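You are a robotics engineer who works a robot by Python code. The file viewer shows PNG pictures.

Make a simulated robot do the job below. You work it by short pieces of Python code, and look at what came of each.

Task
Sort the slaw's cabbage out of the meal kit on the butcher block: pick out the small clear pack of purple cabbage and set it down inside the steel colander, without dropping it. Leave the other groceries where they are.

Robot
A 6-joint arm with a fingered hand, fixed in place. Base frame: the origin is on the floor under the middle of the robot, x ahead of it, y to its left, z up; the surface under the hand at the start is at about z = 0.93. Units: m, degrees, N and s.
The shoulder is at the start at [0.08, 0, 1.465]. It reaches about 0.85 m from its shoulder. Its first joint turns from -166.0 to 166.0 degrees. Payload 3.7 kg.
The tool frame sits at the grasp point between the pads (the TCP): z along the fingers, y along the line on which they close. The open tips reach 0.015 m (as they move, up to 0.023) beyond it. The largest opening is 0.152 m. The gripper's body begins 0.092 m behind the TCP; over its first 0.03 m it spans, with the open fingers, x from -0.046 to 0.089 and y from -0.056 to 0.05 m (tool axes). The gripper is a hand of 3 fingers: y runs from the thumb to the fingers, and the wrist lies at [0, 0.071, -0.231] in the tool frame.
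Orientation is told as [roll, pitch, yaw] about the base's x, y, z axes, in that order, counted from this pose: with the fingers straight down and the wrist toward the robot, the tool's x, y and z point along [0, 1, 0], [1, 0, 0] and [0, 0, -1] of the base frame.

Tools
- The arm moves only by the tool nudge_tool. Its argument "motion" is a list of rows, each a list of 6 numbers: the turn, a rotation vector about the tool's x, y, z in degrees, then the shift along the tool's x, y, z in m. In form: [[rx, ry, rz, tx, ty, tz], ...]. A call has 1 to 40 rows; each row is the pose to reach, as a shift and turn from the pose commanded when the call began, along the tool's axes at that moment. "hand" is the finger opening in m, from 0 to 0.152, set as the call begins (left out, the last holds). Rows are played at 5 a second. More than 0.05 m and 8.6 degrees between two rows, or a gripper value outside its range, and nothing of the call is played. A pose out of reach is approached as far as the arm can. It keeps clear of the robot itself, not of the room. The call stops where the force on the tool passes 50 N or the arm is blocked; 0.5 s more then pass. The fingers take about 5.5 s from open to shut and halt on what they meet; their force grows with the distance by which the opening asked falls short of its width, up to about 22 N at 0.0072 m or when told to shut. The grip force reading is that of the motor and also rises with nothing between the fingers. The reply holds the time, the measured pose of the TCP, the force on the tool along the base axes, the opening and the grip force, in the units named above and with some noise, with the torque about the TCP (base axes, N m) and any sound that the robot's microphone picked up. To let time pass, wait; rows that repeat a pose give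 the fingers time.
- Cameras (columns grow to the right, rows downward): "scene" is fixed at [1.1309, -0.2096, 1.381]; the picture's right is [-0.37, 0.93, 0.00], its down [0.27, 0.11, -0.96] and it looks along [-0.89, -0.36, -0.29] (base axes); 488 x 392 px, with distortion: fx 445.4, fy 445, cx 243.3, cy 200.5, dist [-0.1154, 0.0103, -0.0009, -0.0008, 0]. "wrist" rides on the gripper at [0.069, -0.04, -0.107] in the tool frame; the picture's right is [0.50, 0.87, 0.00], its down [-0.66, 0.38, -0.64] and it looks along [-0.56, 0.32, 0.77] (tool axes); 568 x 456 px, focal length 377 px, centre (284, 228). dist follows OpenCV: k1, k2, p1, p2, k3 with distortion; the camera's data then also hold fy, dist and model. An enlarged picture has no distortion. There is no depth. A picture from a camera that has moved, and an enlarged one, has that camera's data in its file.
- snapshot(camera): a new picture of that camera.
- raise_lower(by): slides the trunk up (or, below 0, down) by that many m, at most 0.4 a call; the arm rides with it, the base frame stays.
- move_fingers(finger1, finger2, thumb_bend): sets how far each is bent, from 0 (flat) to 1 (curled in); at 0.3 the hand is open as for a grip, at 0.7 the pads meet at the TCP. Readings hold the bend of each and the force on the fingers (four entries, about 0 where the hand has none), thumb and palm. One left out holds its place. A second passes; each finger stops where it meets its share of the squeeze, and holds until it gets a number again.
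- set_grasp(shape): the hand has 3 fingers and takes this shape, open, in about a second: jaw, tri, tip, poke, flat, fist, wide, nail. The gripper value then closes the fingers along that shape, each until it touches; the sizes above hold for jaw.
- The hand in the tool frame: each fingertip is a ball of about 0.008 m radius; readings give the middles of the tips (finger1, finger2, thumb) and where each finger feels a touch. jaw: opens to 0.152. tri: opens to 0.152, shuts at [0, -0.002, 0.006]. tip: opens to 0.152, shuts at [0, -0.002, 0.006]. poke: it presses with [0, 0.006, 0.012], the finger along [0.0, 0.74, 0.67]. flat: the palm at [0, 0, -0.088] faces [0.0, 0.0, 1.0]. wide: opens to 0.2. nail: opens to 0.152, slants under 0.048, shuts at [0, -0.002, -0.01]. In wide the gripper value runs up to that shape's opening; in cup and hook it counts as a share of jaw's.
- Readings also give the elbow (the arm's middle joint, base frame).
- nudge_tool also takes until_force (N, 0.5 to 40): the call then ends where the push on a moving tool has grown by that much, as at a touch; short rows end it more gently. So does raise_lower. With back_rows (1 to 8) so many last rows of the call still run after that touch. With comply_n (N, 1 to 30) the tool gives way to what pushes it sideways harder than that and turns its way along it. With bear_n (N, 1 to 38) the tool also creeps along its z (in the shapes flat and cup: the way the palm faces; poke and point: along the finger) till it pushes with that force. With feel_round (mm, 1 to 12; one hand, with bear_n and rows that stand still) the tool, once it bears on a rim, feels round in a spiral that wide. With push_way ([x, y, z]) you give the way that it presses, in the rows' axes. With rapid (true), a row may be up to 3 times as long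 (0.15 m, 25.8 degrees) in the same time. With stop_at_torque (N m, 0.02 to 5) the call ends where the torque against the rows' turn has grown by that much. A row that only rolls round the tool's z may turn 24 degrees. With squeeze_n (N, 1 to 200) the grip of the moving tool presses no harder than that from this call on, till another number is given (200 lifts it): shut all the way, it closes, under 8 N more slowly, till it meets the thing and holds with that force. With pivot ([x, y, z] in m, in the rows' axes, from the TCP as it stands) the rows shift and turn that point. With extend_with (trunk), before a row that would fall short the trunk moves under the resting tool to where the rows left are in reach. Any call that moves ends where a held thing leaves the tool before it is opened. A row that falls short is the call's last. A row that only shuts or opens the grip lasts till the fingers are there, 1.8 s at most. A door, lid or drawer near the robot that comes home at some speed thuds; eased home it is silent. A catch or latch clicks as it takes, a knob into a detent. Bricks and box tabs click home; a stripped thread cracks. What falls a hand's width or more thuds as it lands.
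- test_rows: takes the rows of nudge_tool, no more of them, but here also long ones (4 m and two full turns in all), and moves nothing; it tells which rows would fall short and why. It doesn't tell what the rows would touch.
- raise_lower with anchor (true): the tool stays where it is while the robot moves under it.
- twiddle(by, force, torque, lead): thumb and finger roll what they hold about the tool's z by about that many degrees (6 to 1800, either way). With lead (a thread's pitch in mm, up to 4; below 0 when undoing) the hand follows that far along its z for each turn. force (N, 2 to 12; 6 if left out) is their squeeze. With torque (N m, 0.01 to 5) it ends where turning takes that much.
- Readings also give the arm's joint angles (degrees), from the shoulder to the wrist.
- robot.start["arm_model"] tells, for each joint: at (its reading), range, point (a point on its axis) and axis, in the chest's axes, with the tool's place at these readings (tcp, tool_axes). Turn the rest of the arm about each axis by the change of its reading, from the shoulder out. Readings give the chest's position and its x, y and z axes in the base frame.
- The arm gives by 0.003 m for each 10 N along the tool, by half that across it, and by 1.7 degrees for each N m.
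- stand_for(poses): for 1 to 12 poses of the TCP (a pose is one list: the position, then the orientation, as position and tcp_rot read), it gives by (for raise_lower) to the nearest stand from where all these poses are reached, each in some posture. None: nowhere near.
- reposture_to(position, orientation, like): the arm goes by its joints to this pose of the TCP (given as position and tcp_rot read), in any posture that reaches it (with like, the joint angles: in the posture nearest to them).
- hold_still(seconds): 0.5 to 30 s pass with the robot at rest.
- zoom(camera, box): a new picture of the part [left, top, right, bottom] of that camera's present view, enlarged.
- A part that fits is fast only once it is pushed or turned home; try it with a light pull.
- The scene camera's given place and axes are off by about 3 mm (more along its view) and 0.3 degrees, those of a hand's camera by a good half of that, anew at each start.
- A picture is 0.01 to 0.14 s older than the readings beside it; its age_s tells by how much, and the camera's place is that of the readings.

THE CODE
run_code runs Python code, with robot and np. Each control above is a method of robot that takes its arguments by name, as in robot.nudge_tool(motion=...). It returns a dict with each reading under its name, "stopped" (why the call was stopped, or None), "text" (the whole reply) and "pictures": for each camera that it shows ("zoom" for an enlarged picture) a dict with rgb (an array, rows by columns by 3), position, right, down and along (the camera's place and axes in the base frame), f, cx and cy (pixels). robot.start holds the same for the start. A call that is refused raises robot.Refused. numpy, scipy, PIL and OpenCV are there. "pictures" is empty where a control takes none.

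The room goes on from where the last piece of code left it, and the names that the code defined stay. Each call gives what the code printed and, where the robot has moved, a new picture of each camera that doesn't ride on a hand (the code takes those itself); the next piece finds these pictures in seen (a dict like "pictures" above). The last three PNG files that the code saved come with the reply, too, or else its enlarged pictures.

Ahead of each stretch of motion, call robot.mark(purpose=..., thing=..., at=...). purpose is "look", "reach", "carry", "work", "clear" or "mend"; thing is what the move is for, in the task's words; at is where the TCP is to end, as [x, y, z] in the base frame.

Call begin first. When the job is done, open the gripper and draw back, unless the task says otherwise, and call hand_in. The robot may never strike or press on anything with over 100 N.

Request:
begin()

```text
The code runs in /workdir/runs/start0.
clock: 0.0
position: [0.1749, -0.5594, 1.1734]
tcp_rot: [-0.1, 0.1, 0.0]
force: [0.2, 0.2, -0.1]
ft_torque: [-0.01, 0.02, -0.03]
opening: 0.1517
finger_force: 0.0
shape: jaw
bend: [0.3, 0.3, 0.3]
finger forces: [0.0, 0.0, 0.0, 0.1, 0.0, 0.1]
fingertips: [[0.0731, 0.0421, 0.0057], [-0.0732, 0.0413, 0.006], [0.0, -0.0834, 0.0058]]
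joint angles: [73.5, 64.7, 0.0, 44.5, -42.9, -115.1, -90.3]
elbow: [0.1728, -0.3075, 1.3513]
trunk travel left (down, up): [-0.825, 0.015]
chest position: [-0.0004, 0.0003, 1.4644]
chest axes: [[1.0, 0.0, 0.0], [0.0, 1.0, 0.0002], [0.0, -0.0002, 1.0]]
at 0 s; pictures: scene
```

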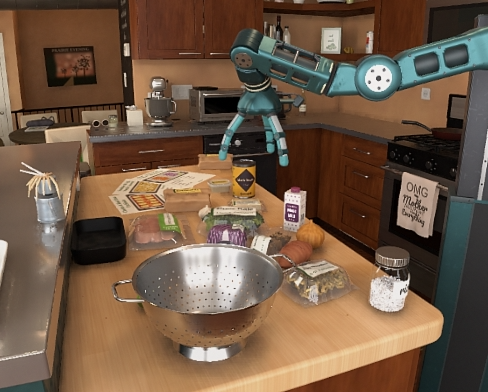

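```python
from PIL import Image
print(robot.start.keys())
print(robot.start['arm_model'])
s=robot.snapshot(camera='wrist')
w=s['pictures']['wrist']
print({k:v for k,v in w.items() if k!='rgb'})
Image.fromarray(w['rgb']).resize((1136,912),Image.LANCZOS).save('w0.png')
z=robot.zoom(camera='scene',box=[160,170,340,290])
zp=z['pictures']['zoom']
print({k:v for k,v in zp.items() if k!='rgb'},zp['rgb'].shape)
Image.fromarray(zp['rgb']).save('z0.png')
z2=robot.zoom(camera='scene',box=[60,140,450,392])
zp2=z2['pictures']['zoom']
print({k:v for k,v in zp2.items() if k!='rgb'},zp2['rgb'].shape)
Image.fromarray(zp2['rgb']).save('z1.png')
```

```text
dict_keys(['stopped', 'text', 'clock', 'position', 'tcp_rot', 'force', 'ft_torque', 'opening', 'finger_force', 'shape', 'bend', 'finger forces', 'fingertips', 'joint angles', 'elbow', 'trunk travel left (down, up)', 'chest position', 'chest axes', 'pictures', 'arm_model'])
{'at': [73.51, 64.68, 0.0, 44.5, -42.86, -115.1, -90.34], 'range': [[-164.0, 164.0], [-66.0, 124.0], [0.0, 0.0], [2.0, 147.0], [-164.0, 164.0], [-115.0, 55.0], [-172.0, 172.0]], 'point': [[0.08, 0.0003, 0.0983], [0.08, 0.0003, 0.0001], [0.1063, -0.0884, -0.0437], [0.1718, -0.3099, -0.1141], [0.1976, -0.3968, -0.1197], [0.2453, -0.558, -0.0612], [0.2003, -0.558, -0.1149]], 'axis': [[0.0, -0.0002, -1.0], [-0.9589, -0.2838, 0.0001], [0.0, 0.0, 0.0], [-0.9589, -0.2838, 0.0001], [0.2681, -0.9056, 0.3287], [-0.7663, 0.0063, 0.6424], [-0.6424, 0.0, -0.7663]], 'slides': [False, False, False, False, False, False, False], 'tcp': [0.1747, -0.558, -0.2918], 'tool_axes': [[0.0003, 1.0, -0.0002], [1.0, -0.0003, 0.0005], [0.0005, -0.0002, -1.0]]}
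{'position': array([ 0.1353, -0.49  ,  1.2788]), 'right': array([0.8669, 0.4986, 0.001 ]), 'down': array([ 0.3807, -0.6633,  0.6443]), 'along': array([ 0.3219, -0.5582, -0.7648]), 'f': 377.1, 'cx': 284.0, 'cy': 228.0, 'age_s': 0.019}
{'position': array([ 1.1309, -0.2096,  1.381 ]), 'right': array([-0.3746,  0.9272,  0.    ]), 'down': array([ 0.2723,  0.11  , -0.9559]), 'along': array([-0.8863, -0.3581, -0.2937]), 'f': 1195.4, 'cx': 225.5, 'cy': 115.2, 'age_s': 0.115} (392, 488, 3)
{'position': array([ 1.1309, -0.2096,  1.381 ]), 'right': array([-0.3746,  0.9272,  0.    ]), 'down': array([ 0.2723,  0.11  , -0.9559]), 'along': array([-0.8863, -0.3581, -0.2937]), 'f': 530.9, 'cx': 228.2, 'cy': 135.9, 'age_s': 0.115} (392, 488, 3)
at 0 s; pictures: w0.png, z0.png, z1.png
```

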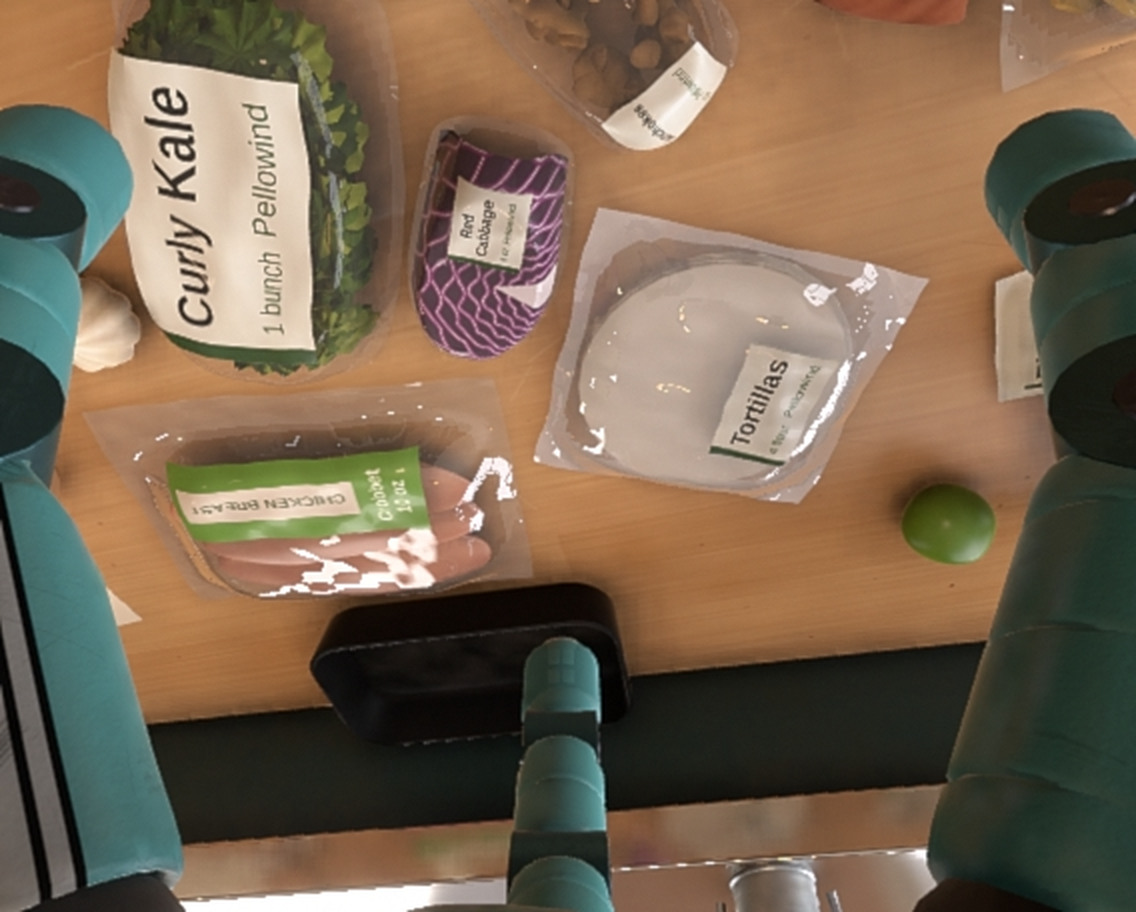

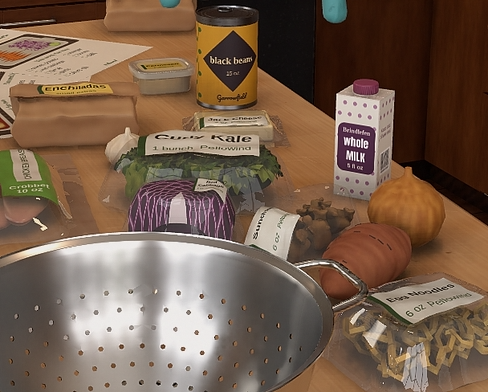

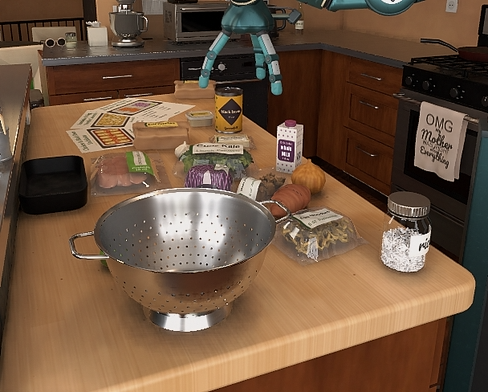

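```python
def meta(p): return {k:v for k,v in p.items() if k!='rgb'}
def save(p,name,s=2):
    im=Image.fromarray(p['rgb']); im.resize((im.width*s,im.height*s),Image.LANCZOS).save(name)
wz=robot.zoom(camera='wrist',box=[150,40,340,192])['pictures']['zoom']
print(meta(wz),wz['rgb'].shape); save(wz,'wz.png')
sz=robot.zoom(camera='scene',box=[188,202,270,268])['pictures']['zoom']
print(meta(sz),sz['rgb'].shape); save(sz,'sz.png')
cz=robot.zoom(camera='scene',box=[100,215,310,384])['pictures']['zoom']
print(meta(cz),cz['rgb'].shape); save(cz,'cz.png')
```

```text
{'position': array([ 0.1353, -0.49  ,  1.2788]), 'right': array([0.8669, 0.4986, 0.001 ]), 'down': array([ 0.3807, -0.6633,  0.6443]), 'along': array([ 0.3219, -0.5582, -0.7648]), 'f': 1127.3, 'cx': 400.6, 'cy': 562.8, 'age_s': 0.019} (456, 568, 3)
{'position': array([ 1.1309, -0.2096,  1.381 ]), 'right': array([-0.3746,  0.9272,  0.    ]), 'down': array([ 0.2723,  0.11  , -0.9559]), 'along': array([-0.8863, -0.3581, -0.2937]), 'f': 2628.1, 'cx': 328.7, 'cy': -8.9, 'age_s': 0.115} (392, 488, 3)
{'position': array([ 1.1309, -0.2096,  1.381 ]), 'right': array([-0.3746,  0.9272,  0.    ]), 'down': array([ 0.2723,  0.11  , -0.9559]), 'along': array([-0.8863, -0.3581, -0.2937]), 'f': 993.6, 'cx': 332.8, 'cy': -32.4, 'age_s': 0.115} (392, 488, 3)
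at 0 s; pictures: wz.png, sz.png, cz.png
```

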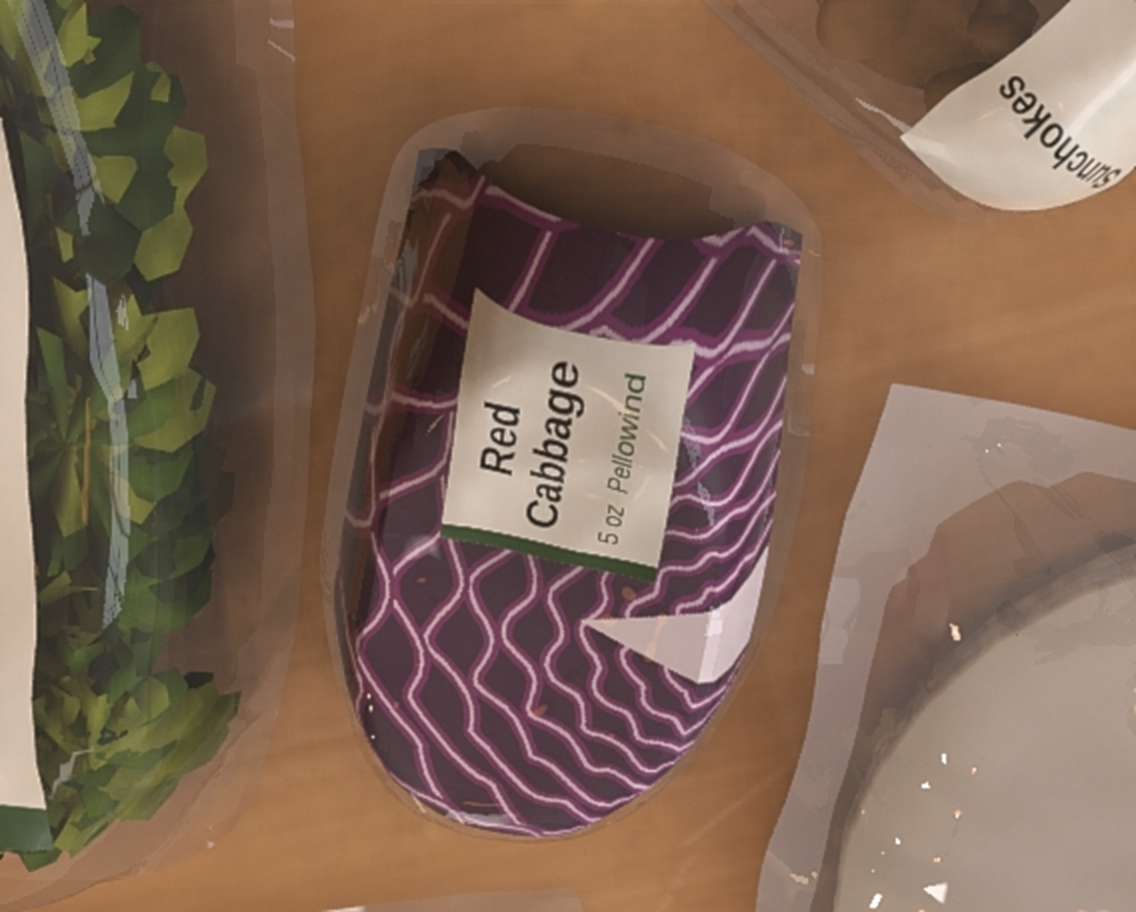

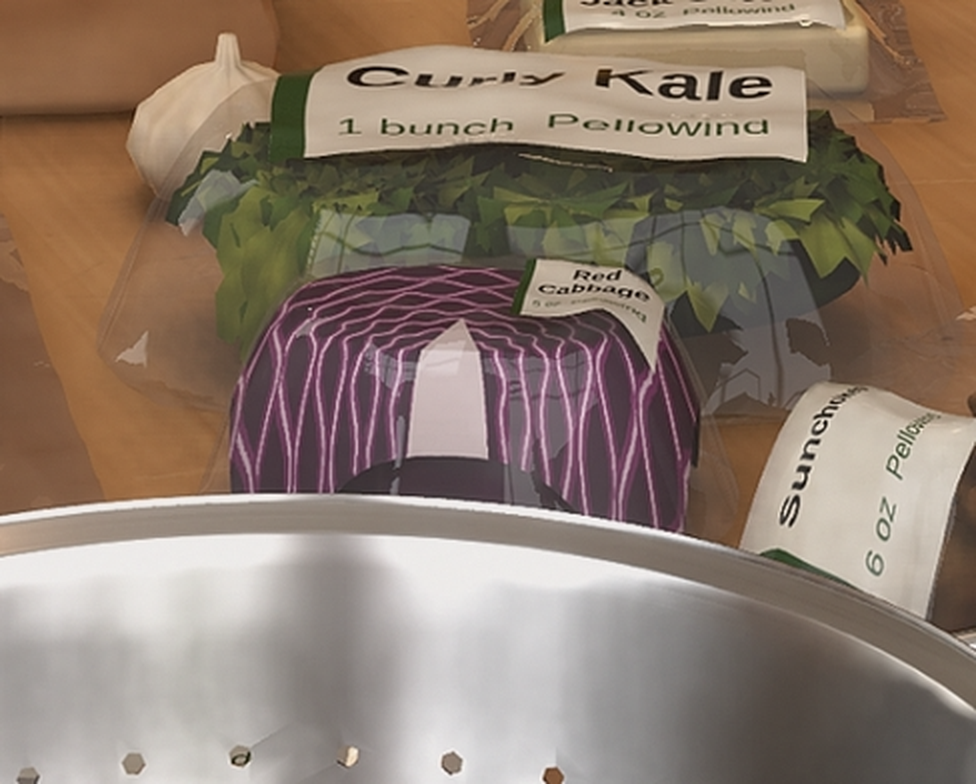

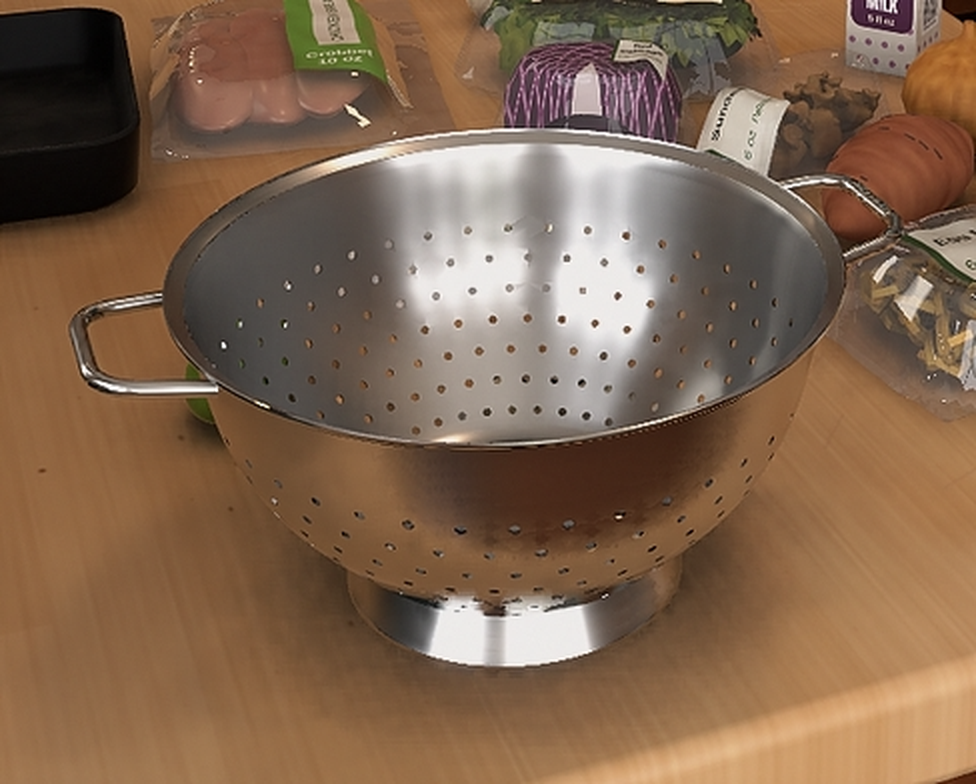

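```python
def ray(p,u,v,s=2):
    u=(u+0.5)/s-0.5; v=(v+0.5)/s-0.5
    d=p['along']+p['right']*(u-p['cx'])/p['f']+p['down']*(v-p['cy'])/p['f']
    return np.array(p['position']),d/np.linalg.norm(d)
def onz(p,u,v,z,s=2):
    o,d=ray(p,u,v,s); return o+d*(z-o[2])/d[2]
def tri(*rs):
    A=np.zeros((3,3));b=np.zeros(3)
    for o,d in rs:
        M=np.eye(3)-np.outer(d,d);A+=M;b+=M@o
    x=np.linalg.solve(A,b)
    return x.round(4),[round(float(np.linalg.norm(np.cross(x-o,d))),4) for o,d in rs]
def proj(p,X,s=2):
    X=np.atleast_2d(X)-p['position']
    zc=X@p['along']
    return np.stack([(p['cx']+p['f']*(X@p['right'])/zc+.5)*s-.5,(p['cy']+p['f']*(X@p['down'])/zc+.5)*s-.5],-1)
print('apex',tri(ray(wz,583,622),ray(sz,461,320)))
print('lab g1',tri(ray(wz,442,538),ray(sz,527,260)))
print('lab g2',tri(ray(wz,656,582),ray(sz,512,315)))
print('lab 4',tri(ray(wz,695,345),ray(sz,655,372)))
print('core bottom',tri(ray(wz,769,547),ray(sz,488,459)))
print('kale lab',tri(ray(w,299,84),ray(sz,808,161)),tri(ray(w,314,348),ray(sz,304,157)))
print('chicken corner',tri(ray(w,532,577),ray(cz,153,162)))
print('sunch',tri(ray(wz,902,135),ray(sz,820,383)))
for n,pts in dict(cab=[(420,128),(500,108),(620,120),(740,160),(805,205),(822,270),(815,420),(790,560),(322,580),(335,450),(375,230)],kale=[(295,20),(297,240),(315,350),(295,600),(285,760),(230,845)],tort=[(892,383),(840,540),(800,770),(757,900)],sun=[(705,5),(830,135),(930,205),(1040,215)]).items():
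    print(n,[onz(wz,u,v,0.93)[:2].round(3).tolist() for u,v in pts])
from scipy.optimize import least_squares
rim=[(163,300),(180,245),(240,196),(330,157),(430,134),(530,127),(620,133),(700,150),(780,184),(830,228),(847,275),(830,325),(780,372),(700,412),(600,440),(500,449),(400,445),(300,424),(220,387),(178,345)]
foot=[(347,580),(360,620),(400,647),(450,662),(510,667),(570,659),(630,638),(670,605),(684,570)]
def fitc(pts,z):
    P=np.array([onz(cz,u,v,z)[:2] for u,v in pts])
    r=least_squares(lambda q:np.linalg.norm(P-q[:2],axis=1)-q[2],[*P.mean(0),.1])
    return r.x.round(4),np.std(r.fun).round(4)
for z in (.92,.93,.94): print('foot',z,fitc(foot,z))
for z in (1.03,1.05,1.06,1.07,1.08,1.09): print('rim',z,fitc(rim,z))
```

```text
apex (array([ 0.1842, -0.6368,  0.9878]), [0.0001, 0.0001])
lab g1 (array([ 0.161 , -0.6317,  0.9941]), [0.0001, 0.0001])
lab g2 (array([ 0.1893, -0.6233,  0.9928]), [0.0004, 0.0004])
lab 4 (array([ 0.18  , -0.5953,  0.9809]), [0.0008, 0.0008])
core bottom (array([ 0.206 , -0.6218,  0.9671]), [0.0005, 0.0005])
kale lab (array([ 0.0897, -0.5949,  0.9987]), [0.0007, 0.0007]) (array([ 0.1272, -0.6993,  0.9969]), [0.0016, 0.0016])
chicken corner (array([ 0.309 , -0.8418,  0.9434]), [0.0021, 0.0021])
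sunch (array([ 0.1885, -0.5563,  0.9875]), [0.0016, 0.0016])
cab [[0.137, -0.606], [0.147, -0.597], [0.163, -0.59], [0.181, -0.586], [0.192, -0.587], [0.199, -0.594], [0.21, -0.615], [0.219, -0.638], [0.152, -0.681], [0.146, -0.658], [0.138, -0.623]]
kale [[0.116, -0.601], [0.128, -0.63], [0.137, -0.645], [0.15, -0.686], [0.16, -0.717], [0.158, -0.738]]
tort [[0.218, -0.604], [0.224, -0.631], [0.24, -0.673], [0.247, -0.701]]
sun [[0.166, -0.57], [0.19, -0.577], [0.208, -0.578], [0.224, -0.571]]
foot 0.92 (array([ 0.5304, -0.5154,  0.0664]), np.float64(0.0007))
foot 0.93 (array([ 0.5434, -0.5088,  0.0649]), np.float64(0.0006))
foot 0.94 (array([ 0.5564, -0.5022,  0.0635]), np.float64(0.0006))
rim 1.03 (array([ 0.4981, -0.5319,  0.1341]), np.float64(0.0017))
rim 1.05 (array([ 0.5342, -0.5136,  0.1264]), np.float64(0.0016))
rim 1.06 (array([ 0.5522, -0.5044,  0.1226]), np.float64(0.0015))
rim 1.07 (array([ 0.5702, -0.4952,  0.1188]), np.float64(0.0015))
rim 1.08 (array([ 0.5883, -0.486 ,  0.115 ]), np.float64(0.0014))
rim 1.09 (array([ 0.6063, -0.4768,  0.1112]), np.float64(0.0014))
at 0 s; pictures: none, as the robot has not moved
```

```python
from scipy.spatial.transform import Rotation as Rot
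import cv2
R0=np.array([[0,1,0],[1,0,0],[0,0,-1.]]).T
def Rof(rpy): return Rot.from_euler('xyz',rpy,degrees=True).as_matrix()@R0
def row(p0,r0,p,r):
    A=Rof(r0);B=Rof(r)
    return [*Rot.from_matrix(A.T@B).as_rotvec(degrees=True),*(A.T@(np.array(p)-np.array(p0)))]
P0=np.array(robot.start['position']);r0=[0,0,0]
for yaw in (-43,77,-163):
    rows=[row(P0,r0,p,[0,0,yaw]) for p in ([.179,-.638,1.07],[.179,-.638,.965],[.179,-.638,1.13],[.543,-.509,1.13],[.543,-.509,.98])]
    try: print(yaw,robot.test_rows(motion=[[float(x) for x in r] for r in rows])['text'])
    except robot.Refused as e: print(yaw,e)
hz=robot.zoom(camera='scene',box=[195,70,325,175])['pictures']['zoom']; save(hz,'hz.png')
print(meta(hz))
# top-down rectification
def topdown(p,z,cx=.179,cy=-.638,half=.16,N=640):
    g=np.linspace(-half,half,N)
    X,Y=np.meshgrid(cx+g,cy-g)
    uv=proj(p,np.stack([X.ravel(),Y.ravel(),np.full(X.size,z)],1),1).reshape(N,N,2).astype(np.float32)
    return cv2.remap(p['rgb'],uv[...,0],uv[...,1],cv2.INTER_CUBIC)
wm=robot.zoom(camera='wrist',box=[60,0,420,289])['pictures']['zoom']
Image.fromarray(np.hstack([topdown(wm,.93),topdown(wm,.965)])).save('td.png')
```

```text
-43 would fall short: row 1, 2, 3, 4, 5 (row 1: the arm is stretched; short by 0.109 m and 35.0 degrees; no clear posture reaches the last pose from here; with extend_with the robot looks for a place from which the rows are in reach)
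fingertips at the last pose, as now bent (base frame): [[0.623, -0.483, 0.973], [0.524, -0.59, 0.973], [0.481, -0.451, 0.973]]
77 would fall short: row 2, 3, 4, 5 (row 2: the arm is stretched; short by 0.082 m and 0.0 degrees; no clear posture reaches the last pose from here; with extend_with the robot looks for a place from which the rows are in reach)
fingertips at the last pose, as now bent (base frame): [[0.481, -0.451, 0.973], [0.623, -0.483, 0.973], [0.524, -0.59, 0.973]]
-163 would fall short: row 1, 2, 3, 4, 5 (row 1: the arm is stretched; short by 0.12 m and 149.0 degrees; no clear posture reaches the last pose from here; with extend_with the robot looks for a place from which the rows are in reach)
fingertips at the last pose, as now bent (base frame): [[0.524, -0.59, 0.973], [0.481, -0.45, 0.973], [0.623, -0.483, 0.973]]
{'position': array([ 1.1309, -0.2096,  1.381 ]), 'right': array([-0.3746,  0.9272,  0.    ]), 'down': array([ 0.2723,  0.11  , -0.9559]), 'along': array([-0.8863, -0.3581, -0.2937]), 'f': 1631.7, 'cx': 181.4, 'cy': 485.0, 'age_s': 0.115}
at 0 s; pictures: scene, hz.png, td.png
```

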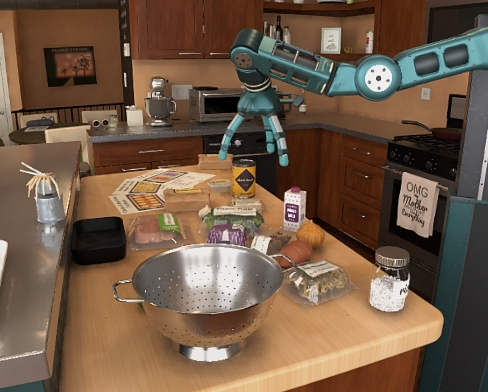

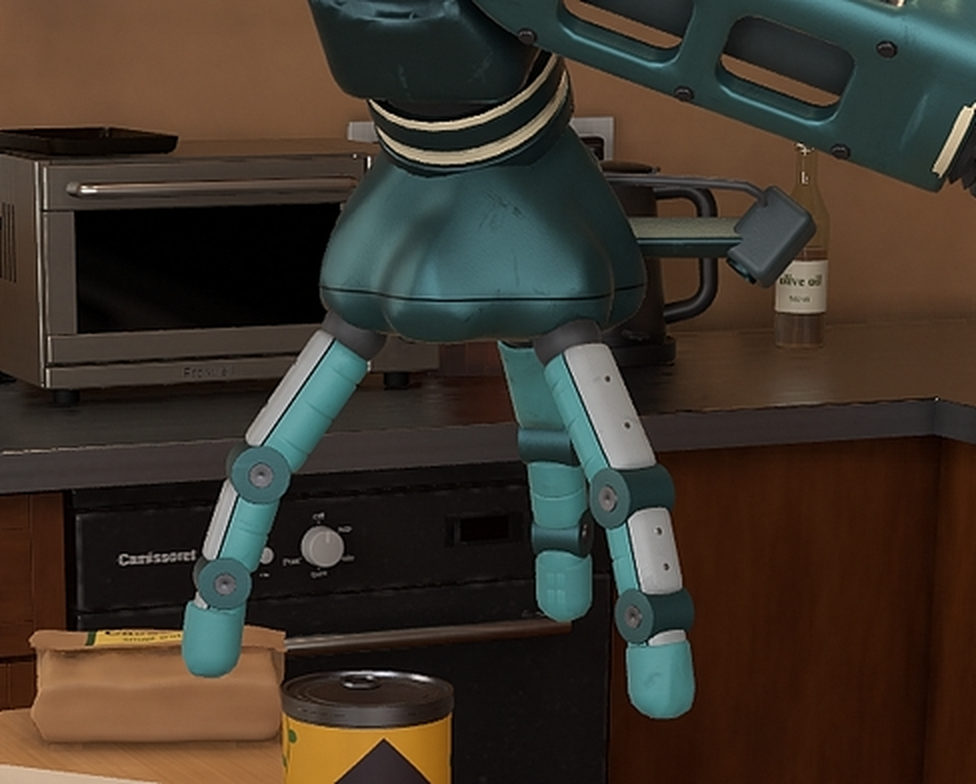

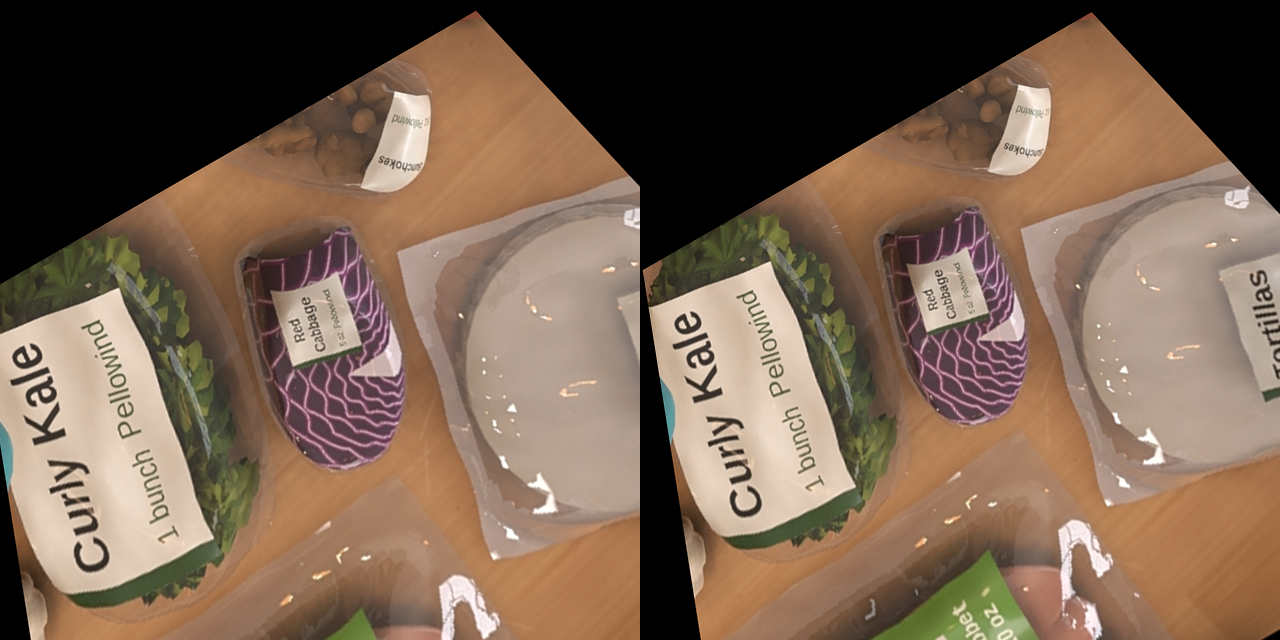

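```python
AM=robot.start['arm_model']
at=np.array(AM['at']);rng=np.array(AM['range']);pts_=np.array(AM['point']);axs=np.array(AM['axis'])
idx=[0,1,3,4,5,6]
def fk(q,chest):
    R=np.eye(3);t=np.zeros(3);J=[]
    for i in idx:
        J.append(R@pts_[i]+t+chest)
        Ri=Rot.from_rotvec(axs[i]/np.linalg.norm(axs[i])*np.radians(q[i]-at[i])).as_matrix()
        t=R@(pts_[i]-Ri@pts_[i])+t; R=R@Ri
    return R@np.array(AM['tcp'])+t+chest, R@np.array(AM['tool_axes']).T, np.array(J)
def ik(p,r,cz_,q0):
    chest=np.array([0,0,cz_]);B=Rof(r)
    def f(x):
        q=np.zeros(7);q[idx]=x
        P,R,_=fk(q,chest)
        return np.r_[(P-p)*1000,Rot.from_matrix(R.T@B).as_rotvec(degrees=True)*3]
    x0=np.clip(np.array(q0)[idx],rng[idx,0]+.01,rng[idx,1]-.01)
    s=least_squares(f,x0,bounds=(rng[idx,0],rng[idx,1]))
    q=np.zeros(7);q[idx]=s.x
    return q,np.linalg.norm(s.fun)
ways=([.179,-.638,1.07],[.179,-.638,.96],[.179,-.638,1.13],[.543,-.509,1.13],[.543,-.509,.975])
for yaw in (-43,17,47,77,107,137,-163):
    print(yaw,robot.stand_for(poses=[[*p,0,0,yaw] for p in ways])['text'])
for yaw in (77,107):
  for h in (1.36,1.3,1.25,1.2):
    q=at.copy();print('yaw',yaw,'h',h)
    for a in np.linspace(0,1,8):
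        q,e=ik(P0+(np.array(ways[0])-P0)*a,[0,0,yaw*a],1.4644+(h-1.4644)*a,q)
    for p in ways:
        q,e=ik(np.array(p),[0,0,yaw],h,q);print('  ',p,q.round(0),round(e,1),fk(q,np.array([0,0,h]))[2][2].round(2))
```

```text
-43 by: None
17 by: None
47 by: None
77 by: None
107 by: None
137 by: None
-163 by: None
yaw 77 h 1.36
   [0.179, -0.638, 1.07] [  79.   64.    0.   46.  -16.  -73. -156.] 0.0 [ 0.14 -0.32  1.24]
   [0.179, -0.638, 0.96] [  79.   64.    0.   23.  -20.  -51. -148.] 0.0 [ 0.14 -0.31  1.24]
   [0.179, -0.638, 1.13] [  79.   69.    0.   48.  -16.  -80. -158.] 0.0 [ 0.15 -0.32  1.27]
   [0.543, -0.509, 1.13] [  43.   84.    0.   14.  -35.  -71. -115.] 25.6 [ 0.33 -0.23  1.36]
   [0.543, -0.509, 0.975] [  43.   69.    0.   14.  -39.  -56. -105.] 38.5 [ 0.32 -0.23  1.27]
yaw 77 h 1.3
   [0.179, -0.638, 1.07] [  79.   69.    0.   48.  -16.  -80. -158.] 0.0 [ 0.15 -0.32  1.21]
   [0.179, -0.638, 0.96] [  79.   62.    0.   40.  -17.  -66. -154.] 0.0 [ 0.14 -0.31  1.17]
   [0.179, -0.638, 1.13] [  79.   76.    0.   46.  -15.  -85. -159.] 0.0 [ 0.15 -0.33  1.25]
   [0.543, -0.509, 1.13] [  43.   89.    0.   14.  -35.  -75. -119.] 27.0 [ 0.33 -0.23  1.33]
   [0.543, -0.509, 0.975] [  43.   75.    0.   14.  -37.  -63. -110.] 30.5 [ 0.33 -0.23  1.24]
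yaw 77 h 1.25
   [0.179, -0.638, 1.07] [  79.   75.    0.   46.  -15.  -84. -159.] 0.0 [ 0.15 -0.33  1.2 ]
   [0.179, -0.638, 0.96] [  79.   64.    0.   46.  -16.  -73. -156.] 0.0 [ 0.14 -0.32  1.13]
   [0.179, -0.638, 1.13] [  79.   83.    0.   40.  -15.  -86. -160.] 0.0 [ 0.15 -0.34  1.25]
   [0.543, -0.509, 1.13] [  43.   94.    0.   14.  -34.  -78. -121.] 30.7 [ 0.33 -0.23  1.31]
   [0.543, -0.509, 0.975] [  43.   79.    0.   14.  -36.  -67. -113.] 26.8 [ 0.33 -0.23  1.22]
yaw 77 h 1.2
   [0.179, -0.638, 1.07] [  79.   82.    0.   41.  -15.  -86. -160.] 0.0 [ 0.15 -0.34  1.19]
   [0.179, -0.638, 0.96] [  79.   68.    0.   48.  -16.  -79. -158.] 0.0 [ 0.15 -0.32  1.11]
   [0.179, -0.638, 1.13] [  79.   93.    0.   28.  -15.  -84. -159.] 0.0 [ 0.15 -0.33  1.26]
   [0.543, -0.509, 1.13] [  43.   98.    0.   14.  -34.  -80. -123.] 36.6 [ 0.33 -0.23  1.28]
   [0.543, -0.509, 0.975] [  43.   84.    0.   14.  -35.  -71. -116.] 25.6 [ 0.33 -0.23  1.2 ]
yaw 107 h 1.36
   [0.179, -0.638, 1.07] [  79.   65.    0.   43.   -6.  -70. -172.] 44.6 [ 0.14 -0.32  1.25]
   [0.179, -0.638, 0.96] [  78.   72.    0.    2.  -11.  -35. -172.] 31.4 [ 0.15 -0.33  1.29]
   [0.179, -0.638, 1.13] [  78.   89.    0.    2.   -9.  -56. -172.] 43.0 [ 0.15 -0.33  1.39]
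   [0.543, -0.509, 1.13] [  45.   84.    0.   14.  -20.  -60. -148.] 10.7 [ 0.32 -0.24  1.36]
   [0.543, -0.509, 0.975] [  45.   69.    0.   14.  -25.  -43. -140.] 23.7 [ 0.31 -0.23  1.27]
yaw 107 h 1.3
   [0.179, -0.638, 1.07] [  80.   69.    0.   48.   -4.  -78. -172.] 46.4 [ 0.14 -0.33  1.21]
   [0.179, -0.638, 0.96] [  78.   79.    0.    2.  -10.  -43. -172.] 36.5 [ 0.15 -0.33  1.27]
   [0.179, -0.638, 1.13] [  79.   95.    0.    2.   -8.  -61. -172.] 44.0 [ 0.15 -0.33  1.37]
   [0.543, -0.509, 1.13] [  45.   89.    0.   14.  -19.  -64. -150.] 12.2 [ 0.32 -0.24  1.33]
   [0.543, -0.509, 0.975] [  45.   75.    0.   14.  -23.  -50. -143.] 15.5 [ 0.32 -0.24  1.24]
yaw 107 h 1.25
   [0.179, -0.638, 1.07] [  80.   74.    0.   49.   -2.  -83. -172.] 47.1 [ 0.14 -0.33  1.19]
   [0.179, -0.638, 0.96] [  79.   65.    0.   43.   -6.  -70. -172.] 44.6 [ 0.14 -0.32  1.14]
   [0.179, -0.638, 1.13] [  81.   82.    0.   44.   -1.  -86. -172.] 47.4 [ 0.13 -0.34  1.24]
   [0.543, -0.509, 1.13] [  45.   94.    0.   14.  -19.  -68. -151.] 16.1 [ 0.32 -0.24  1.31]
   [0.543, -0.509, 0.975] [  45.   80.    0.   14.  -21.  -55. -146.] 11.8 [ 0.32 -0.24  1.22]
yaw 107 h 1.2
   [0.179, -0.638, 1.07] [  81.   80.    0.   45.   -1.  -86. -172.] 47.3 [ 0.13 -0.34  1.18]
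   [0.179, -0.638, 0.96] [  80.   68.    0.   48.   -4.  -77. -172.] 46.2 [ 0.14 -0.32  1.11]
   [0.179, -0.638, 1.13] [  79.  105.    0.    2.   -7.  -68. -172.] 43.8 [ 0.14 -0.32  1.32]
   [0.543, -0.509, 1.13] [  45.   98.    0.   14.  -18.  -70. -152.] 22.2 [ 0.32 -0.23  1.28]
   [0.543, -0.509, 0.975] [  45.   84.    0.   14.  -20.  -60. -148.] 10.7 [ 0.32 -0.24  1.2 ]
at 0 s; pictures: scene
```

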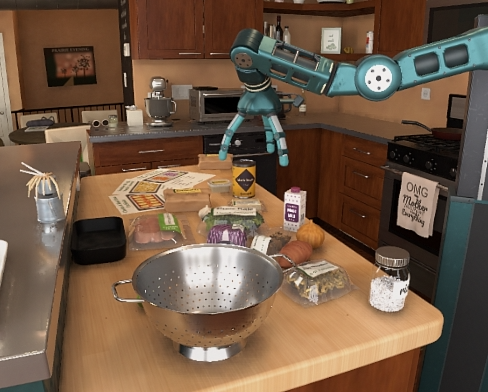

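```python
for pitch in (4,6,8):
  for yaw2 in (110,118):
    poses=[[*ways[1],0,pitch,77],[*ways[2],0,pitch,77],[*ways[3],0,pitch,yaw2],[*ways[4],0,pitch,yaw2]]
    print(pitch,yaw2,robot.stand_for(poses=poses)['text'])
    for h in (1.33,1.28):
        q=np.array([79,64,0,46,-16,-73,-156.]);o=[]
        for p in poses:
            q,e=ik(np.array(p[:3]),p[3:],h,q);o.append((q[idx].round(0).astype(int).tolist(),round(float(e),1)))
        print('   ',h,o)
print('table edge',[onz(zp2,u,v,.93,1).round(3) for u,v in ((470,275),(385,218),(320,172))])
print('milk',onz(zp,360,198,.93,1),'onion',onz(zp,405,245,.93,1))
```

```text
4 110 by: None
    1.33 [([78, 56, 45, -20, -61, -152], 0.0), ([78, 68, 56, -17, -83, -159], 0.0), ([45, 86, 14, -20, -60, -151], 1.4), ([45, 72, 14, -25, -44, -143], 10.0)]
    1.28 [([78, 58, 52, -18, -70, -155], 0.0), ([78, 74, 53, -17, -87, -160], 0.0), ([45, 91, 14, -19, -64, -153], 3.8), ([45, 76, 14, -23, -50, -146], 4.4)]
4 118 by: None
    1.33 [([78, 56, 45, -20, -61, -152], 0.0), ([78, 68, 56, -17, -83, -159], 0.0), ([46, 82, 23, -13, -63, -162], 0.0), ([46, 72, 14, -17, -42, -156], 7.4)]
    1.28 [([78, 58, 52, -18, -70, -155], 0.0), ([78, 74, 53, -17, -87, -160], 0.0), ([46, 91, 14, -13, -62, -162], 1.3), ([46, 77, 14, -15, -48, -158], 1.8)]
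6 110 by: None
    1.33 [([78, 54, 49, -21, -61, -152], 0.0), ([78, 67, 59, -18, -83, -160], 0.0), ([44, 80, 28, -20, -66, -153], 0.0), ([44, 71, 14, -27, -43, -142], 6.1)]
    1.28 [([78, 56, 55, -19, -69, -155], 0.0), ([78, 72, 57, -18, -87, -161], 0.0), ([44, 88, 20, -20, -66, -153], 0.0), ([44, 76, 14, -24, -49, -145], 0.3)]
6 118 by: None
    1.33 [([78, 54, 49, -21, -61, -152], 0.0), ([78, 67, 59, -18, -83, -160], 0.0), ([45, 77, 34, -13, -67, -163], 0.0), ([46, 71, 14, -18, -41, -155], 3.1)]
    1.28 [([78, 56, 55, -19, -69, -155], 0.0), ([78, 72, 57, -18, -87, -161], 0.0), ([45, 84, 29, -13, -69, -164], 0.0), ([45, 70, 27, -15, -53, -159], 0.0)]
8 110 by: None
    1.33 [([77, 52, 53, -22, -61, -151], 0.0), ([77, 65, 63, -19, -83, -160], 0.0), ([44, 76, 36, -20, -69, -154], 0.0), ([44, 71, 14, -28, -43, -140], 2.2)]
    1.28 [([77, 54, 59, -20, -69, -155], 0.0), ([77, 71, 61, -19, -87, -161], 0.0), ([44, 82, 33, -20, -71, -155], 0.0), ([44, 69, 30, -23, -56, -148], 0.0)]
8 118 by: None
    1.33 [([77, 52, 53, -22, -61, -151], 0.0), ([77, 65, 63, -19, -83, -160], 0.0), ([45, 74, 41, -13, -69, -164], 0.0), ([45, 67, 22, -18, -44, -156], 0.0)]
    1.28 [([77, 54, 59, -20, -69, -155], 0.0), ([77, 71, 61, -19, -87, -161], 0.0), ([45, 80, 38, -13, -72, -164], 0.0), ([45, 66, 36, -15, -56, -160], 0.0)]
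table edge [array([ 0.314, -0.133,  0.93 ]), array([ 0.156, -0.278,  0.93 ]), array([-0.042, -0.449,  0.93 ])]
milk [-0.00889243 -0.51805663  0.93      ] onion [ 0.09502358 -0.44438258  0.93      ]
at 0 s; pictures: scene
```

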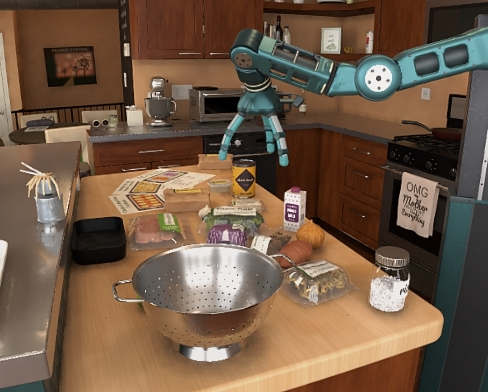

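```python
def sf(*ps): return robot.stand_for(poses=[[float(x) for x in p] for p in ps])['text']
for pitch in (0,6,8):
    print('grasp',pitch,sf([*ways[1],0,pitch,77]),sf([*ways[2],0,pitch,77]))
for pitch in (6,8,10,12,15):
  for yaw2 in (100,110,118):
    print(pitch,yaw2,sf([.543,-.509,1.12,0,pitch,yaw2]),sf([*ways[4],0,pitch,yaw2]),'| 1cm short',sf([.536,-.502,1.12,0,pitch,yaw2]),sf([.536,-.502,.98,0,pitch,yaw2]))
```

```text
grasp 0 by: None by: None
grasp 6 by: -0.3 by: -0.1
grasp 8 by: -0.3 by: -0.1
6 100 by: None by: None | 1cm short by: None by: None
6 110 by: None by: None | 1cm short by: None by: None
6 118 by: None by: None | 1cm short by: None by: None
8 100 by: None by: None | 1cm short by: None by: None
8 110 by: None by: None | 1cm short by: None by: None
8 118 by: None by: None | 1cm short by: None by: None
10 100 by: None by: None | 1cm short by: None by: None
10 110 by: None by: None | 1cm short by: None by: None
10 118 by: None by: None | 1cm short by: -0.1 by: -0.3
12 100 by: None by: None | 1cm short by: None by: None
12 110 by: None by: None | 1cm short by: -0.1 by: -0.2
12 118 by: -0.1 by: -0.3 | 1cm short by: -0.1 by: -0.2
15 100 by: None by: None | 1cm short by: -0.1 by: -0.3
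15 110 by: -0.1 by: -0.3 | 1cm short by: -0.1 by: -0.3
15 118 by: -0.1 by: -0.3 | 1cm short by: -0.1 by: -0.3
at 0 s; pictures: scene
```

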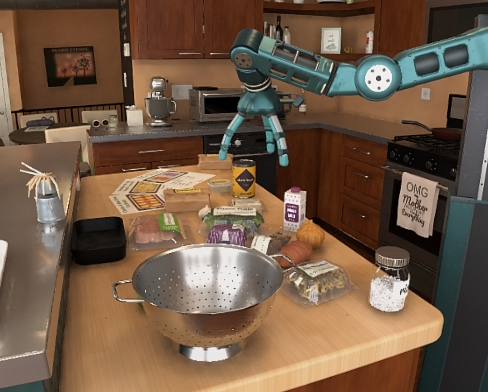

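```python
def tr(p0,r0_,poses,dz=0):
    rows=[[float(x) for x in row(p0,r0_,[p[0],p[1],p[2]+dz],p[3:])] for p in poses]
    return robot.test_rows(motion=rows)['text'].split('\n')[0]
for dz in (.18,.21):
 for pitch in (6,8,10,12):
  for yaw2 in (112,118):
    poses=[[.179,-.638,.96,0,pitch,77],[.179,-.638,1.10,0,pitch,77],[.36,-.57,1.12,0,pitch,97],[.543,-.509,1.12,0,pitch,yaw2],[.543,-.509,1.05,0,pitch,yaw2],[.543,-.509,.975,0,pitch,yaw2]]
    print(dz,pitch,yaw2,tr(P0,r0,poses,dz))
```

```text
0.18 6 112 every row is in reach
0.18 6 118 every row is in reach
0.18 8 112 every row is in reach
0.18 8 118 every row is in reach
0.18 10 112 every row is in reach
0.18 10 118 every row is in reach
0.18 12 112 every row is in reach
0.18 12 118 every row is in reach
0.21 6 112 every row is in reach
0.21 6 118 every row is in reach
0.21 8 112 every row is in reach
0.21 8 118 every row is in reach
0.21 10 112 every row is in reach
0.21 10 118 every row is in reach
0.21 12 112 every row is in reach
0.21 12 118 every row is in reach
at 0 s; pictures: scene
```

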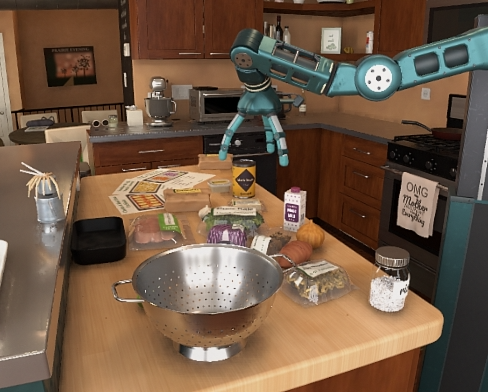

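```python
def ease(n): 
    a=np.arange(1,n+1)/n; return 0.5*a+0.5*(a*a*(3-2*a))
def line(p0,r0_,p,r,n):
    p0=np.array(p0,float);p=np.array(p,float);r0_=np.array(r0_,float);r=np.array(r,float)
    return [[float(x) for x in row(p0,r0_,p0+(p-p0)*a,r0_+(r-r0_)*a)] for a in ease(n)]
cp,cr=np.array([.180,-.638,1.15]),np.array([0,7,77.])
rows=line(P0,r0,cp,cr,12)
t=robot.test_rows(motion=rows)['text'];print(t)
if t.startswith('every'):
    robot.mark(purpose='reach',thing='small clear pack of purple cabbage',at=[.180,-.638,.965])
    o=robot.nudge_tool(motion=rows,hand=0.128);print(o['text'])
    w1=robot.snapshot(camera='wrist')['pictures']['wrist'];save(w1,'w1.png');print(meta(w1))
```

```text
every row is in reach
fingertips at the last pose, as now bent (base frame): [[0.118, -0.58, 1.138], [0.26, -0.613, 1.138], [0.161, -0.719, 1.154]]
clock: 2.9
position: [0.1792, -0.6365, 1.1493]
tcp_rot: [0.0, 7.1, 76.7]
force: [-0.3, 0.2, 0.1]
ft_torque: [-0.05, -0.01, 0.0]
opening: 0.1278
finger_force: 0.0
shape: jaw
bend: [0.36, 0.36, 0.37]
finger forces: [0.0, 0.0, 0.0, 0.0, 0.0, 0.0]
fingertips: [[0.0624, 0.0356, 0.0071], [-0.0629, 0.0357, 0.0065], [-0.0001, -0.0716, 0.0053]]
joint angles: [77.2, 55.3, 0.0, 57.9, -20.0, -70.3, -154.6]
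elbow: [0.1457, -0.2941, 1.2995]
joints allow a turn about the tool's z of: [40.0, -10.0]
trunk travel left (down, up): [-0.825, 0.015]
chest position: [-0.0006, 0.0003, 1.4644]
chest axes: [[1.0, 0.0, 0.0001], [0.0, 1.0, 0.0002], [-0.0001, -0.0002, 1.0]]
{'position': array([ 0.1071, -0.6471,  1.2612]), 'right': array([-0.2914,  0.9507, -0.1059]), 'down': array([0.7495, 0.2956, 0.5923]), 'along': array([ 0.5945,  0.0932, -0.7988]), 'f': 377.1, 'cx': 284.0, 'cy': 228.0, 'age_s': 0.039}
at 3 s; pictures: scene, w1.png
```

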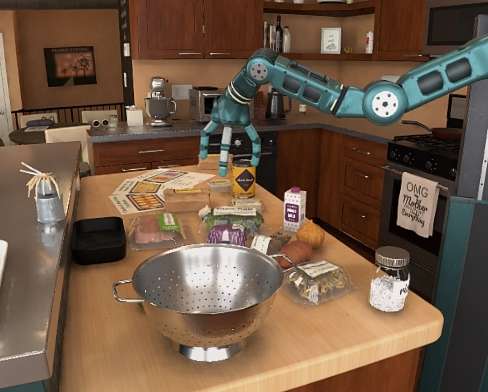

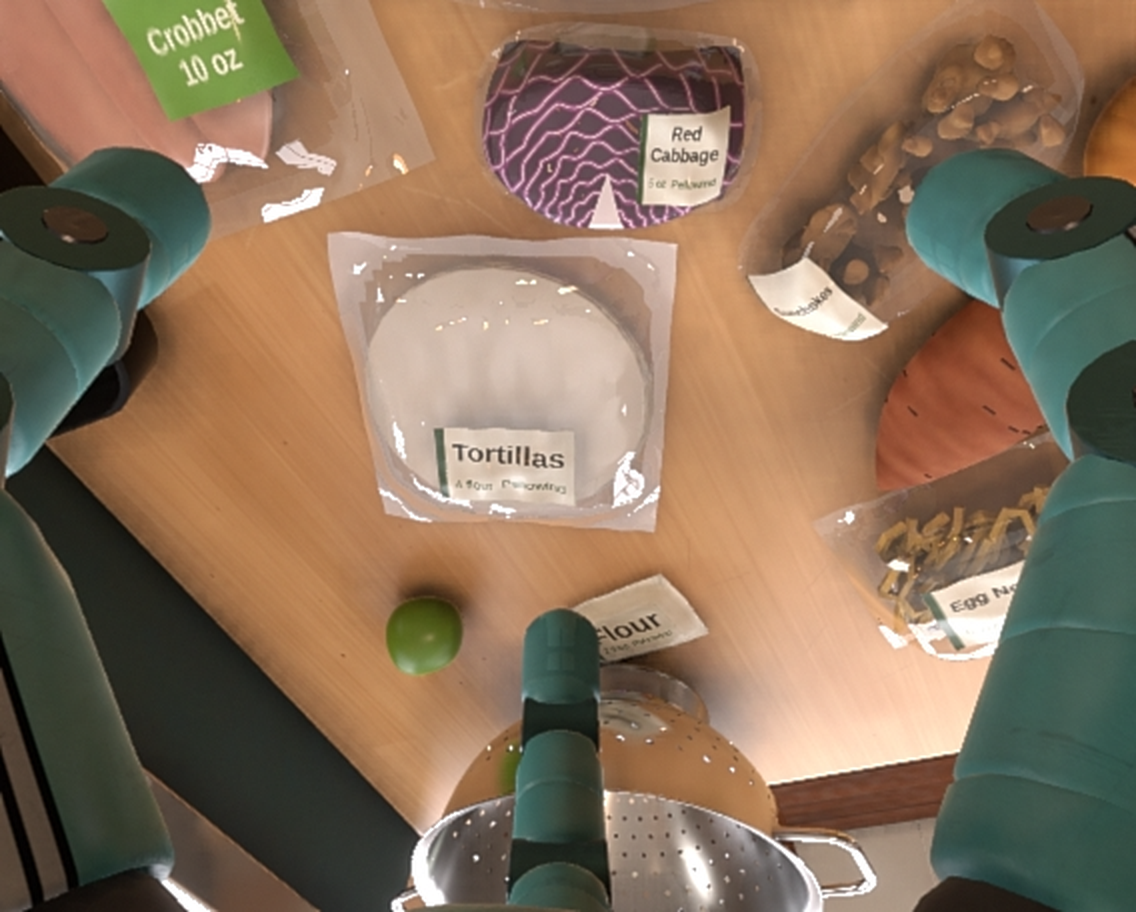

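```python
wz1=robot.zoom(camera='wrist',box=[200,0,410,169])['pictures']['zoom']
print('apex',tri(ray(wz,583,622),ray(sz,461,320),ray(w1,608,176)))
print('tort corners',tri(ray(w,598,208),ray(w1,677,243)),tri(ray(w,534,461),ray(w1,329,234)),tri(ray(w,929,278),ray(w1,654,531)),tri(ray(w,799,502),ray(w1,385,514)))
print('chicken corner',tri(ray(w,495,380),ray(w1,435,158)))
print('speck',tri(ray(w,828,613),ray(w1,343,655)))
def overlay(p,name,things):
    im=cv2.resize(p['rgb'],None,fx=2,fy=2,interpolation=cv2.INTER_CUBIC).copy()
    for X,col in things:
        cv2.polylines(im,[proj(p,X).round().astype(np.int32)],True,col,1,cv2.LINE_AA)
    Image.fromarray(im).save(name)
def circ(c,r): 
    a=np.linspace(0,2*np.pi,60);return np.array(c)+np.stack([r*np.cos(a),r*np.sin(a),0*a],1)
G=np.array([.1792,-.6365,.962])
tips=G+np.array(o['fingertips'])@Rof(o['tcp_rot']).T;print(tips)
th=[(circ(t_,.009),(0,255,0)) for t_ in tips]+[(circ(G,.002),(255,255,0))]
overlay(wz1,'a.png',th);overlay(wz,'b.png',th)
wc=robot.zoom(camera='wrist',box=[190,255,440,456])['pictures']['zoom']
overlay(wc,'c.png',[(circ([.543,-.509,1.055],.1245),(0,255,0)),(circ([.543,-.509,.93],.065),(0,255,0))])
```

```text
apex (array([ 0.1855, -0.6372,  0.9882]), [0.0014, 0.0008, 0.002])
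tort corners (array([ 0.2153, -0.5998,  0.9451]), [0.0013, 0.0013]) (array([ 0.2605, -0.745 ,  0.9483]), [0.0016, 0.0016]) (array([ 0.3731, -0.55  ,  0.944 ]), [0.0015, 0.0015]) (array([ 0.4188, -0.6967,  0.9445]), [0.002, 0.002])
chicken corner (array([ 0.2155, -0.7068,  0.9454]), [0.0004, 0.0004])
speck (array([ 0.3933, -0.6827,  1.0544]), [0.0066, 0.0066])
[[ 0.12639872 -0.58861942  0.95055423]
 [ 0.24837793 -0.61727591  0.95113727]
 [ 0.16280136 -0.70630582  0.96559051]]
at 3 s; pictures: a.png, b.png, c.png
```

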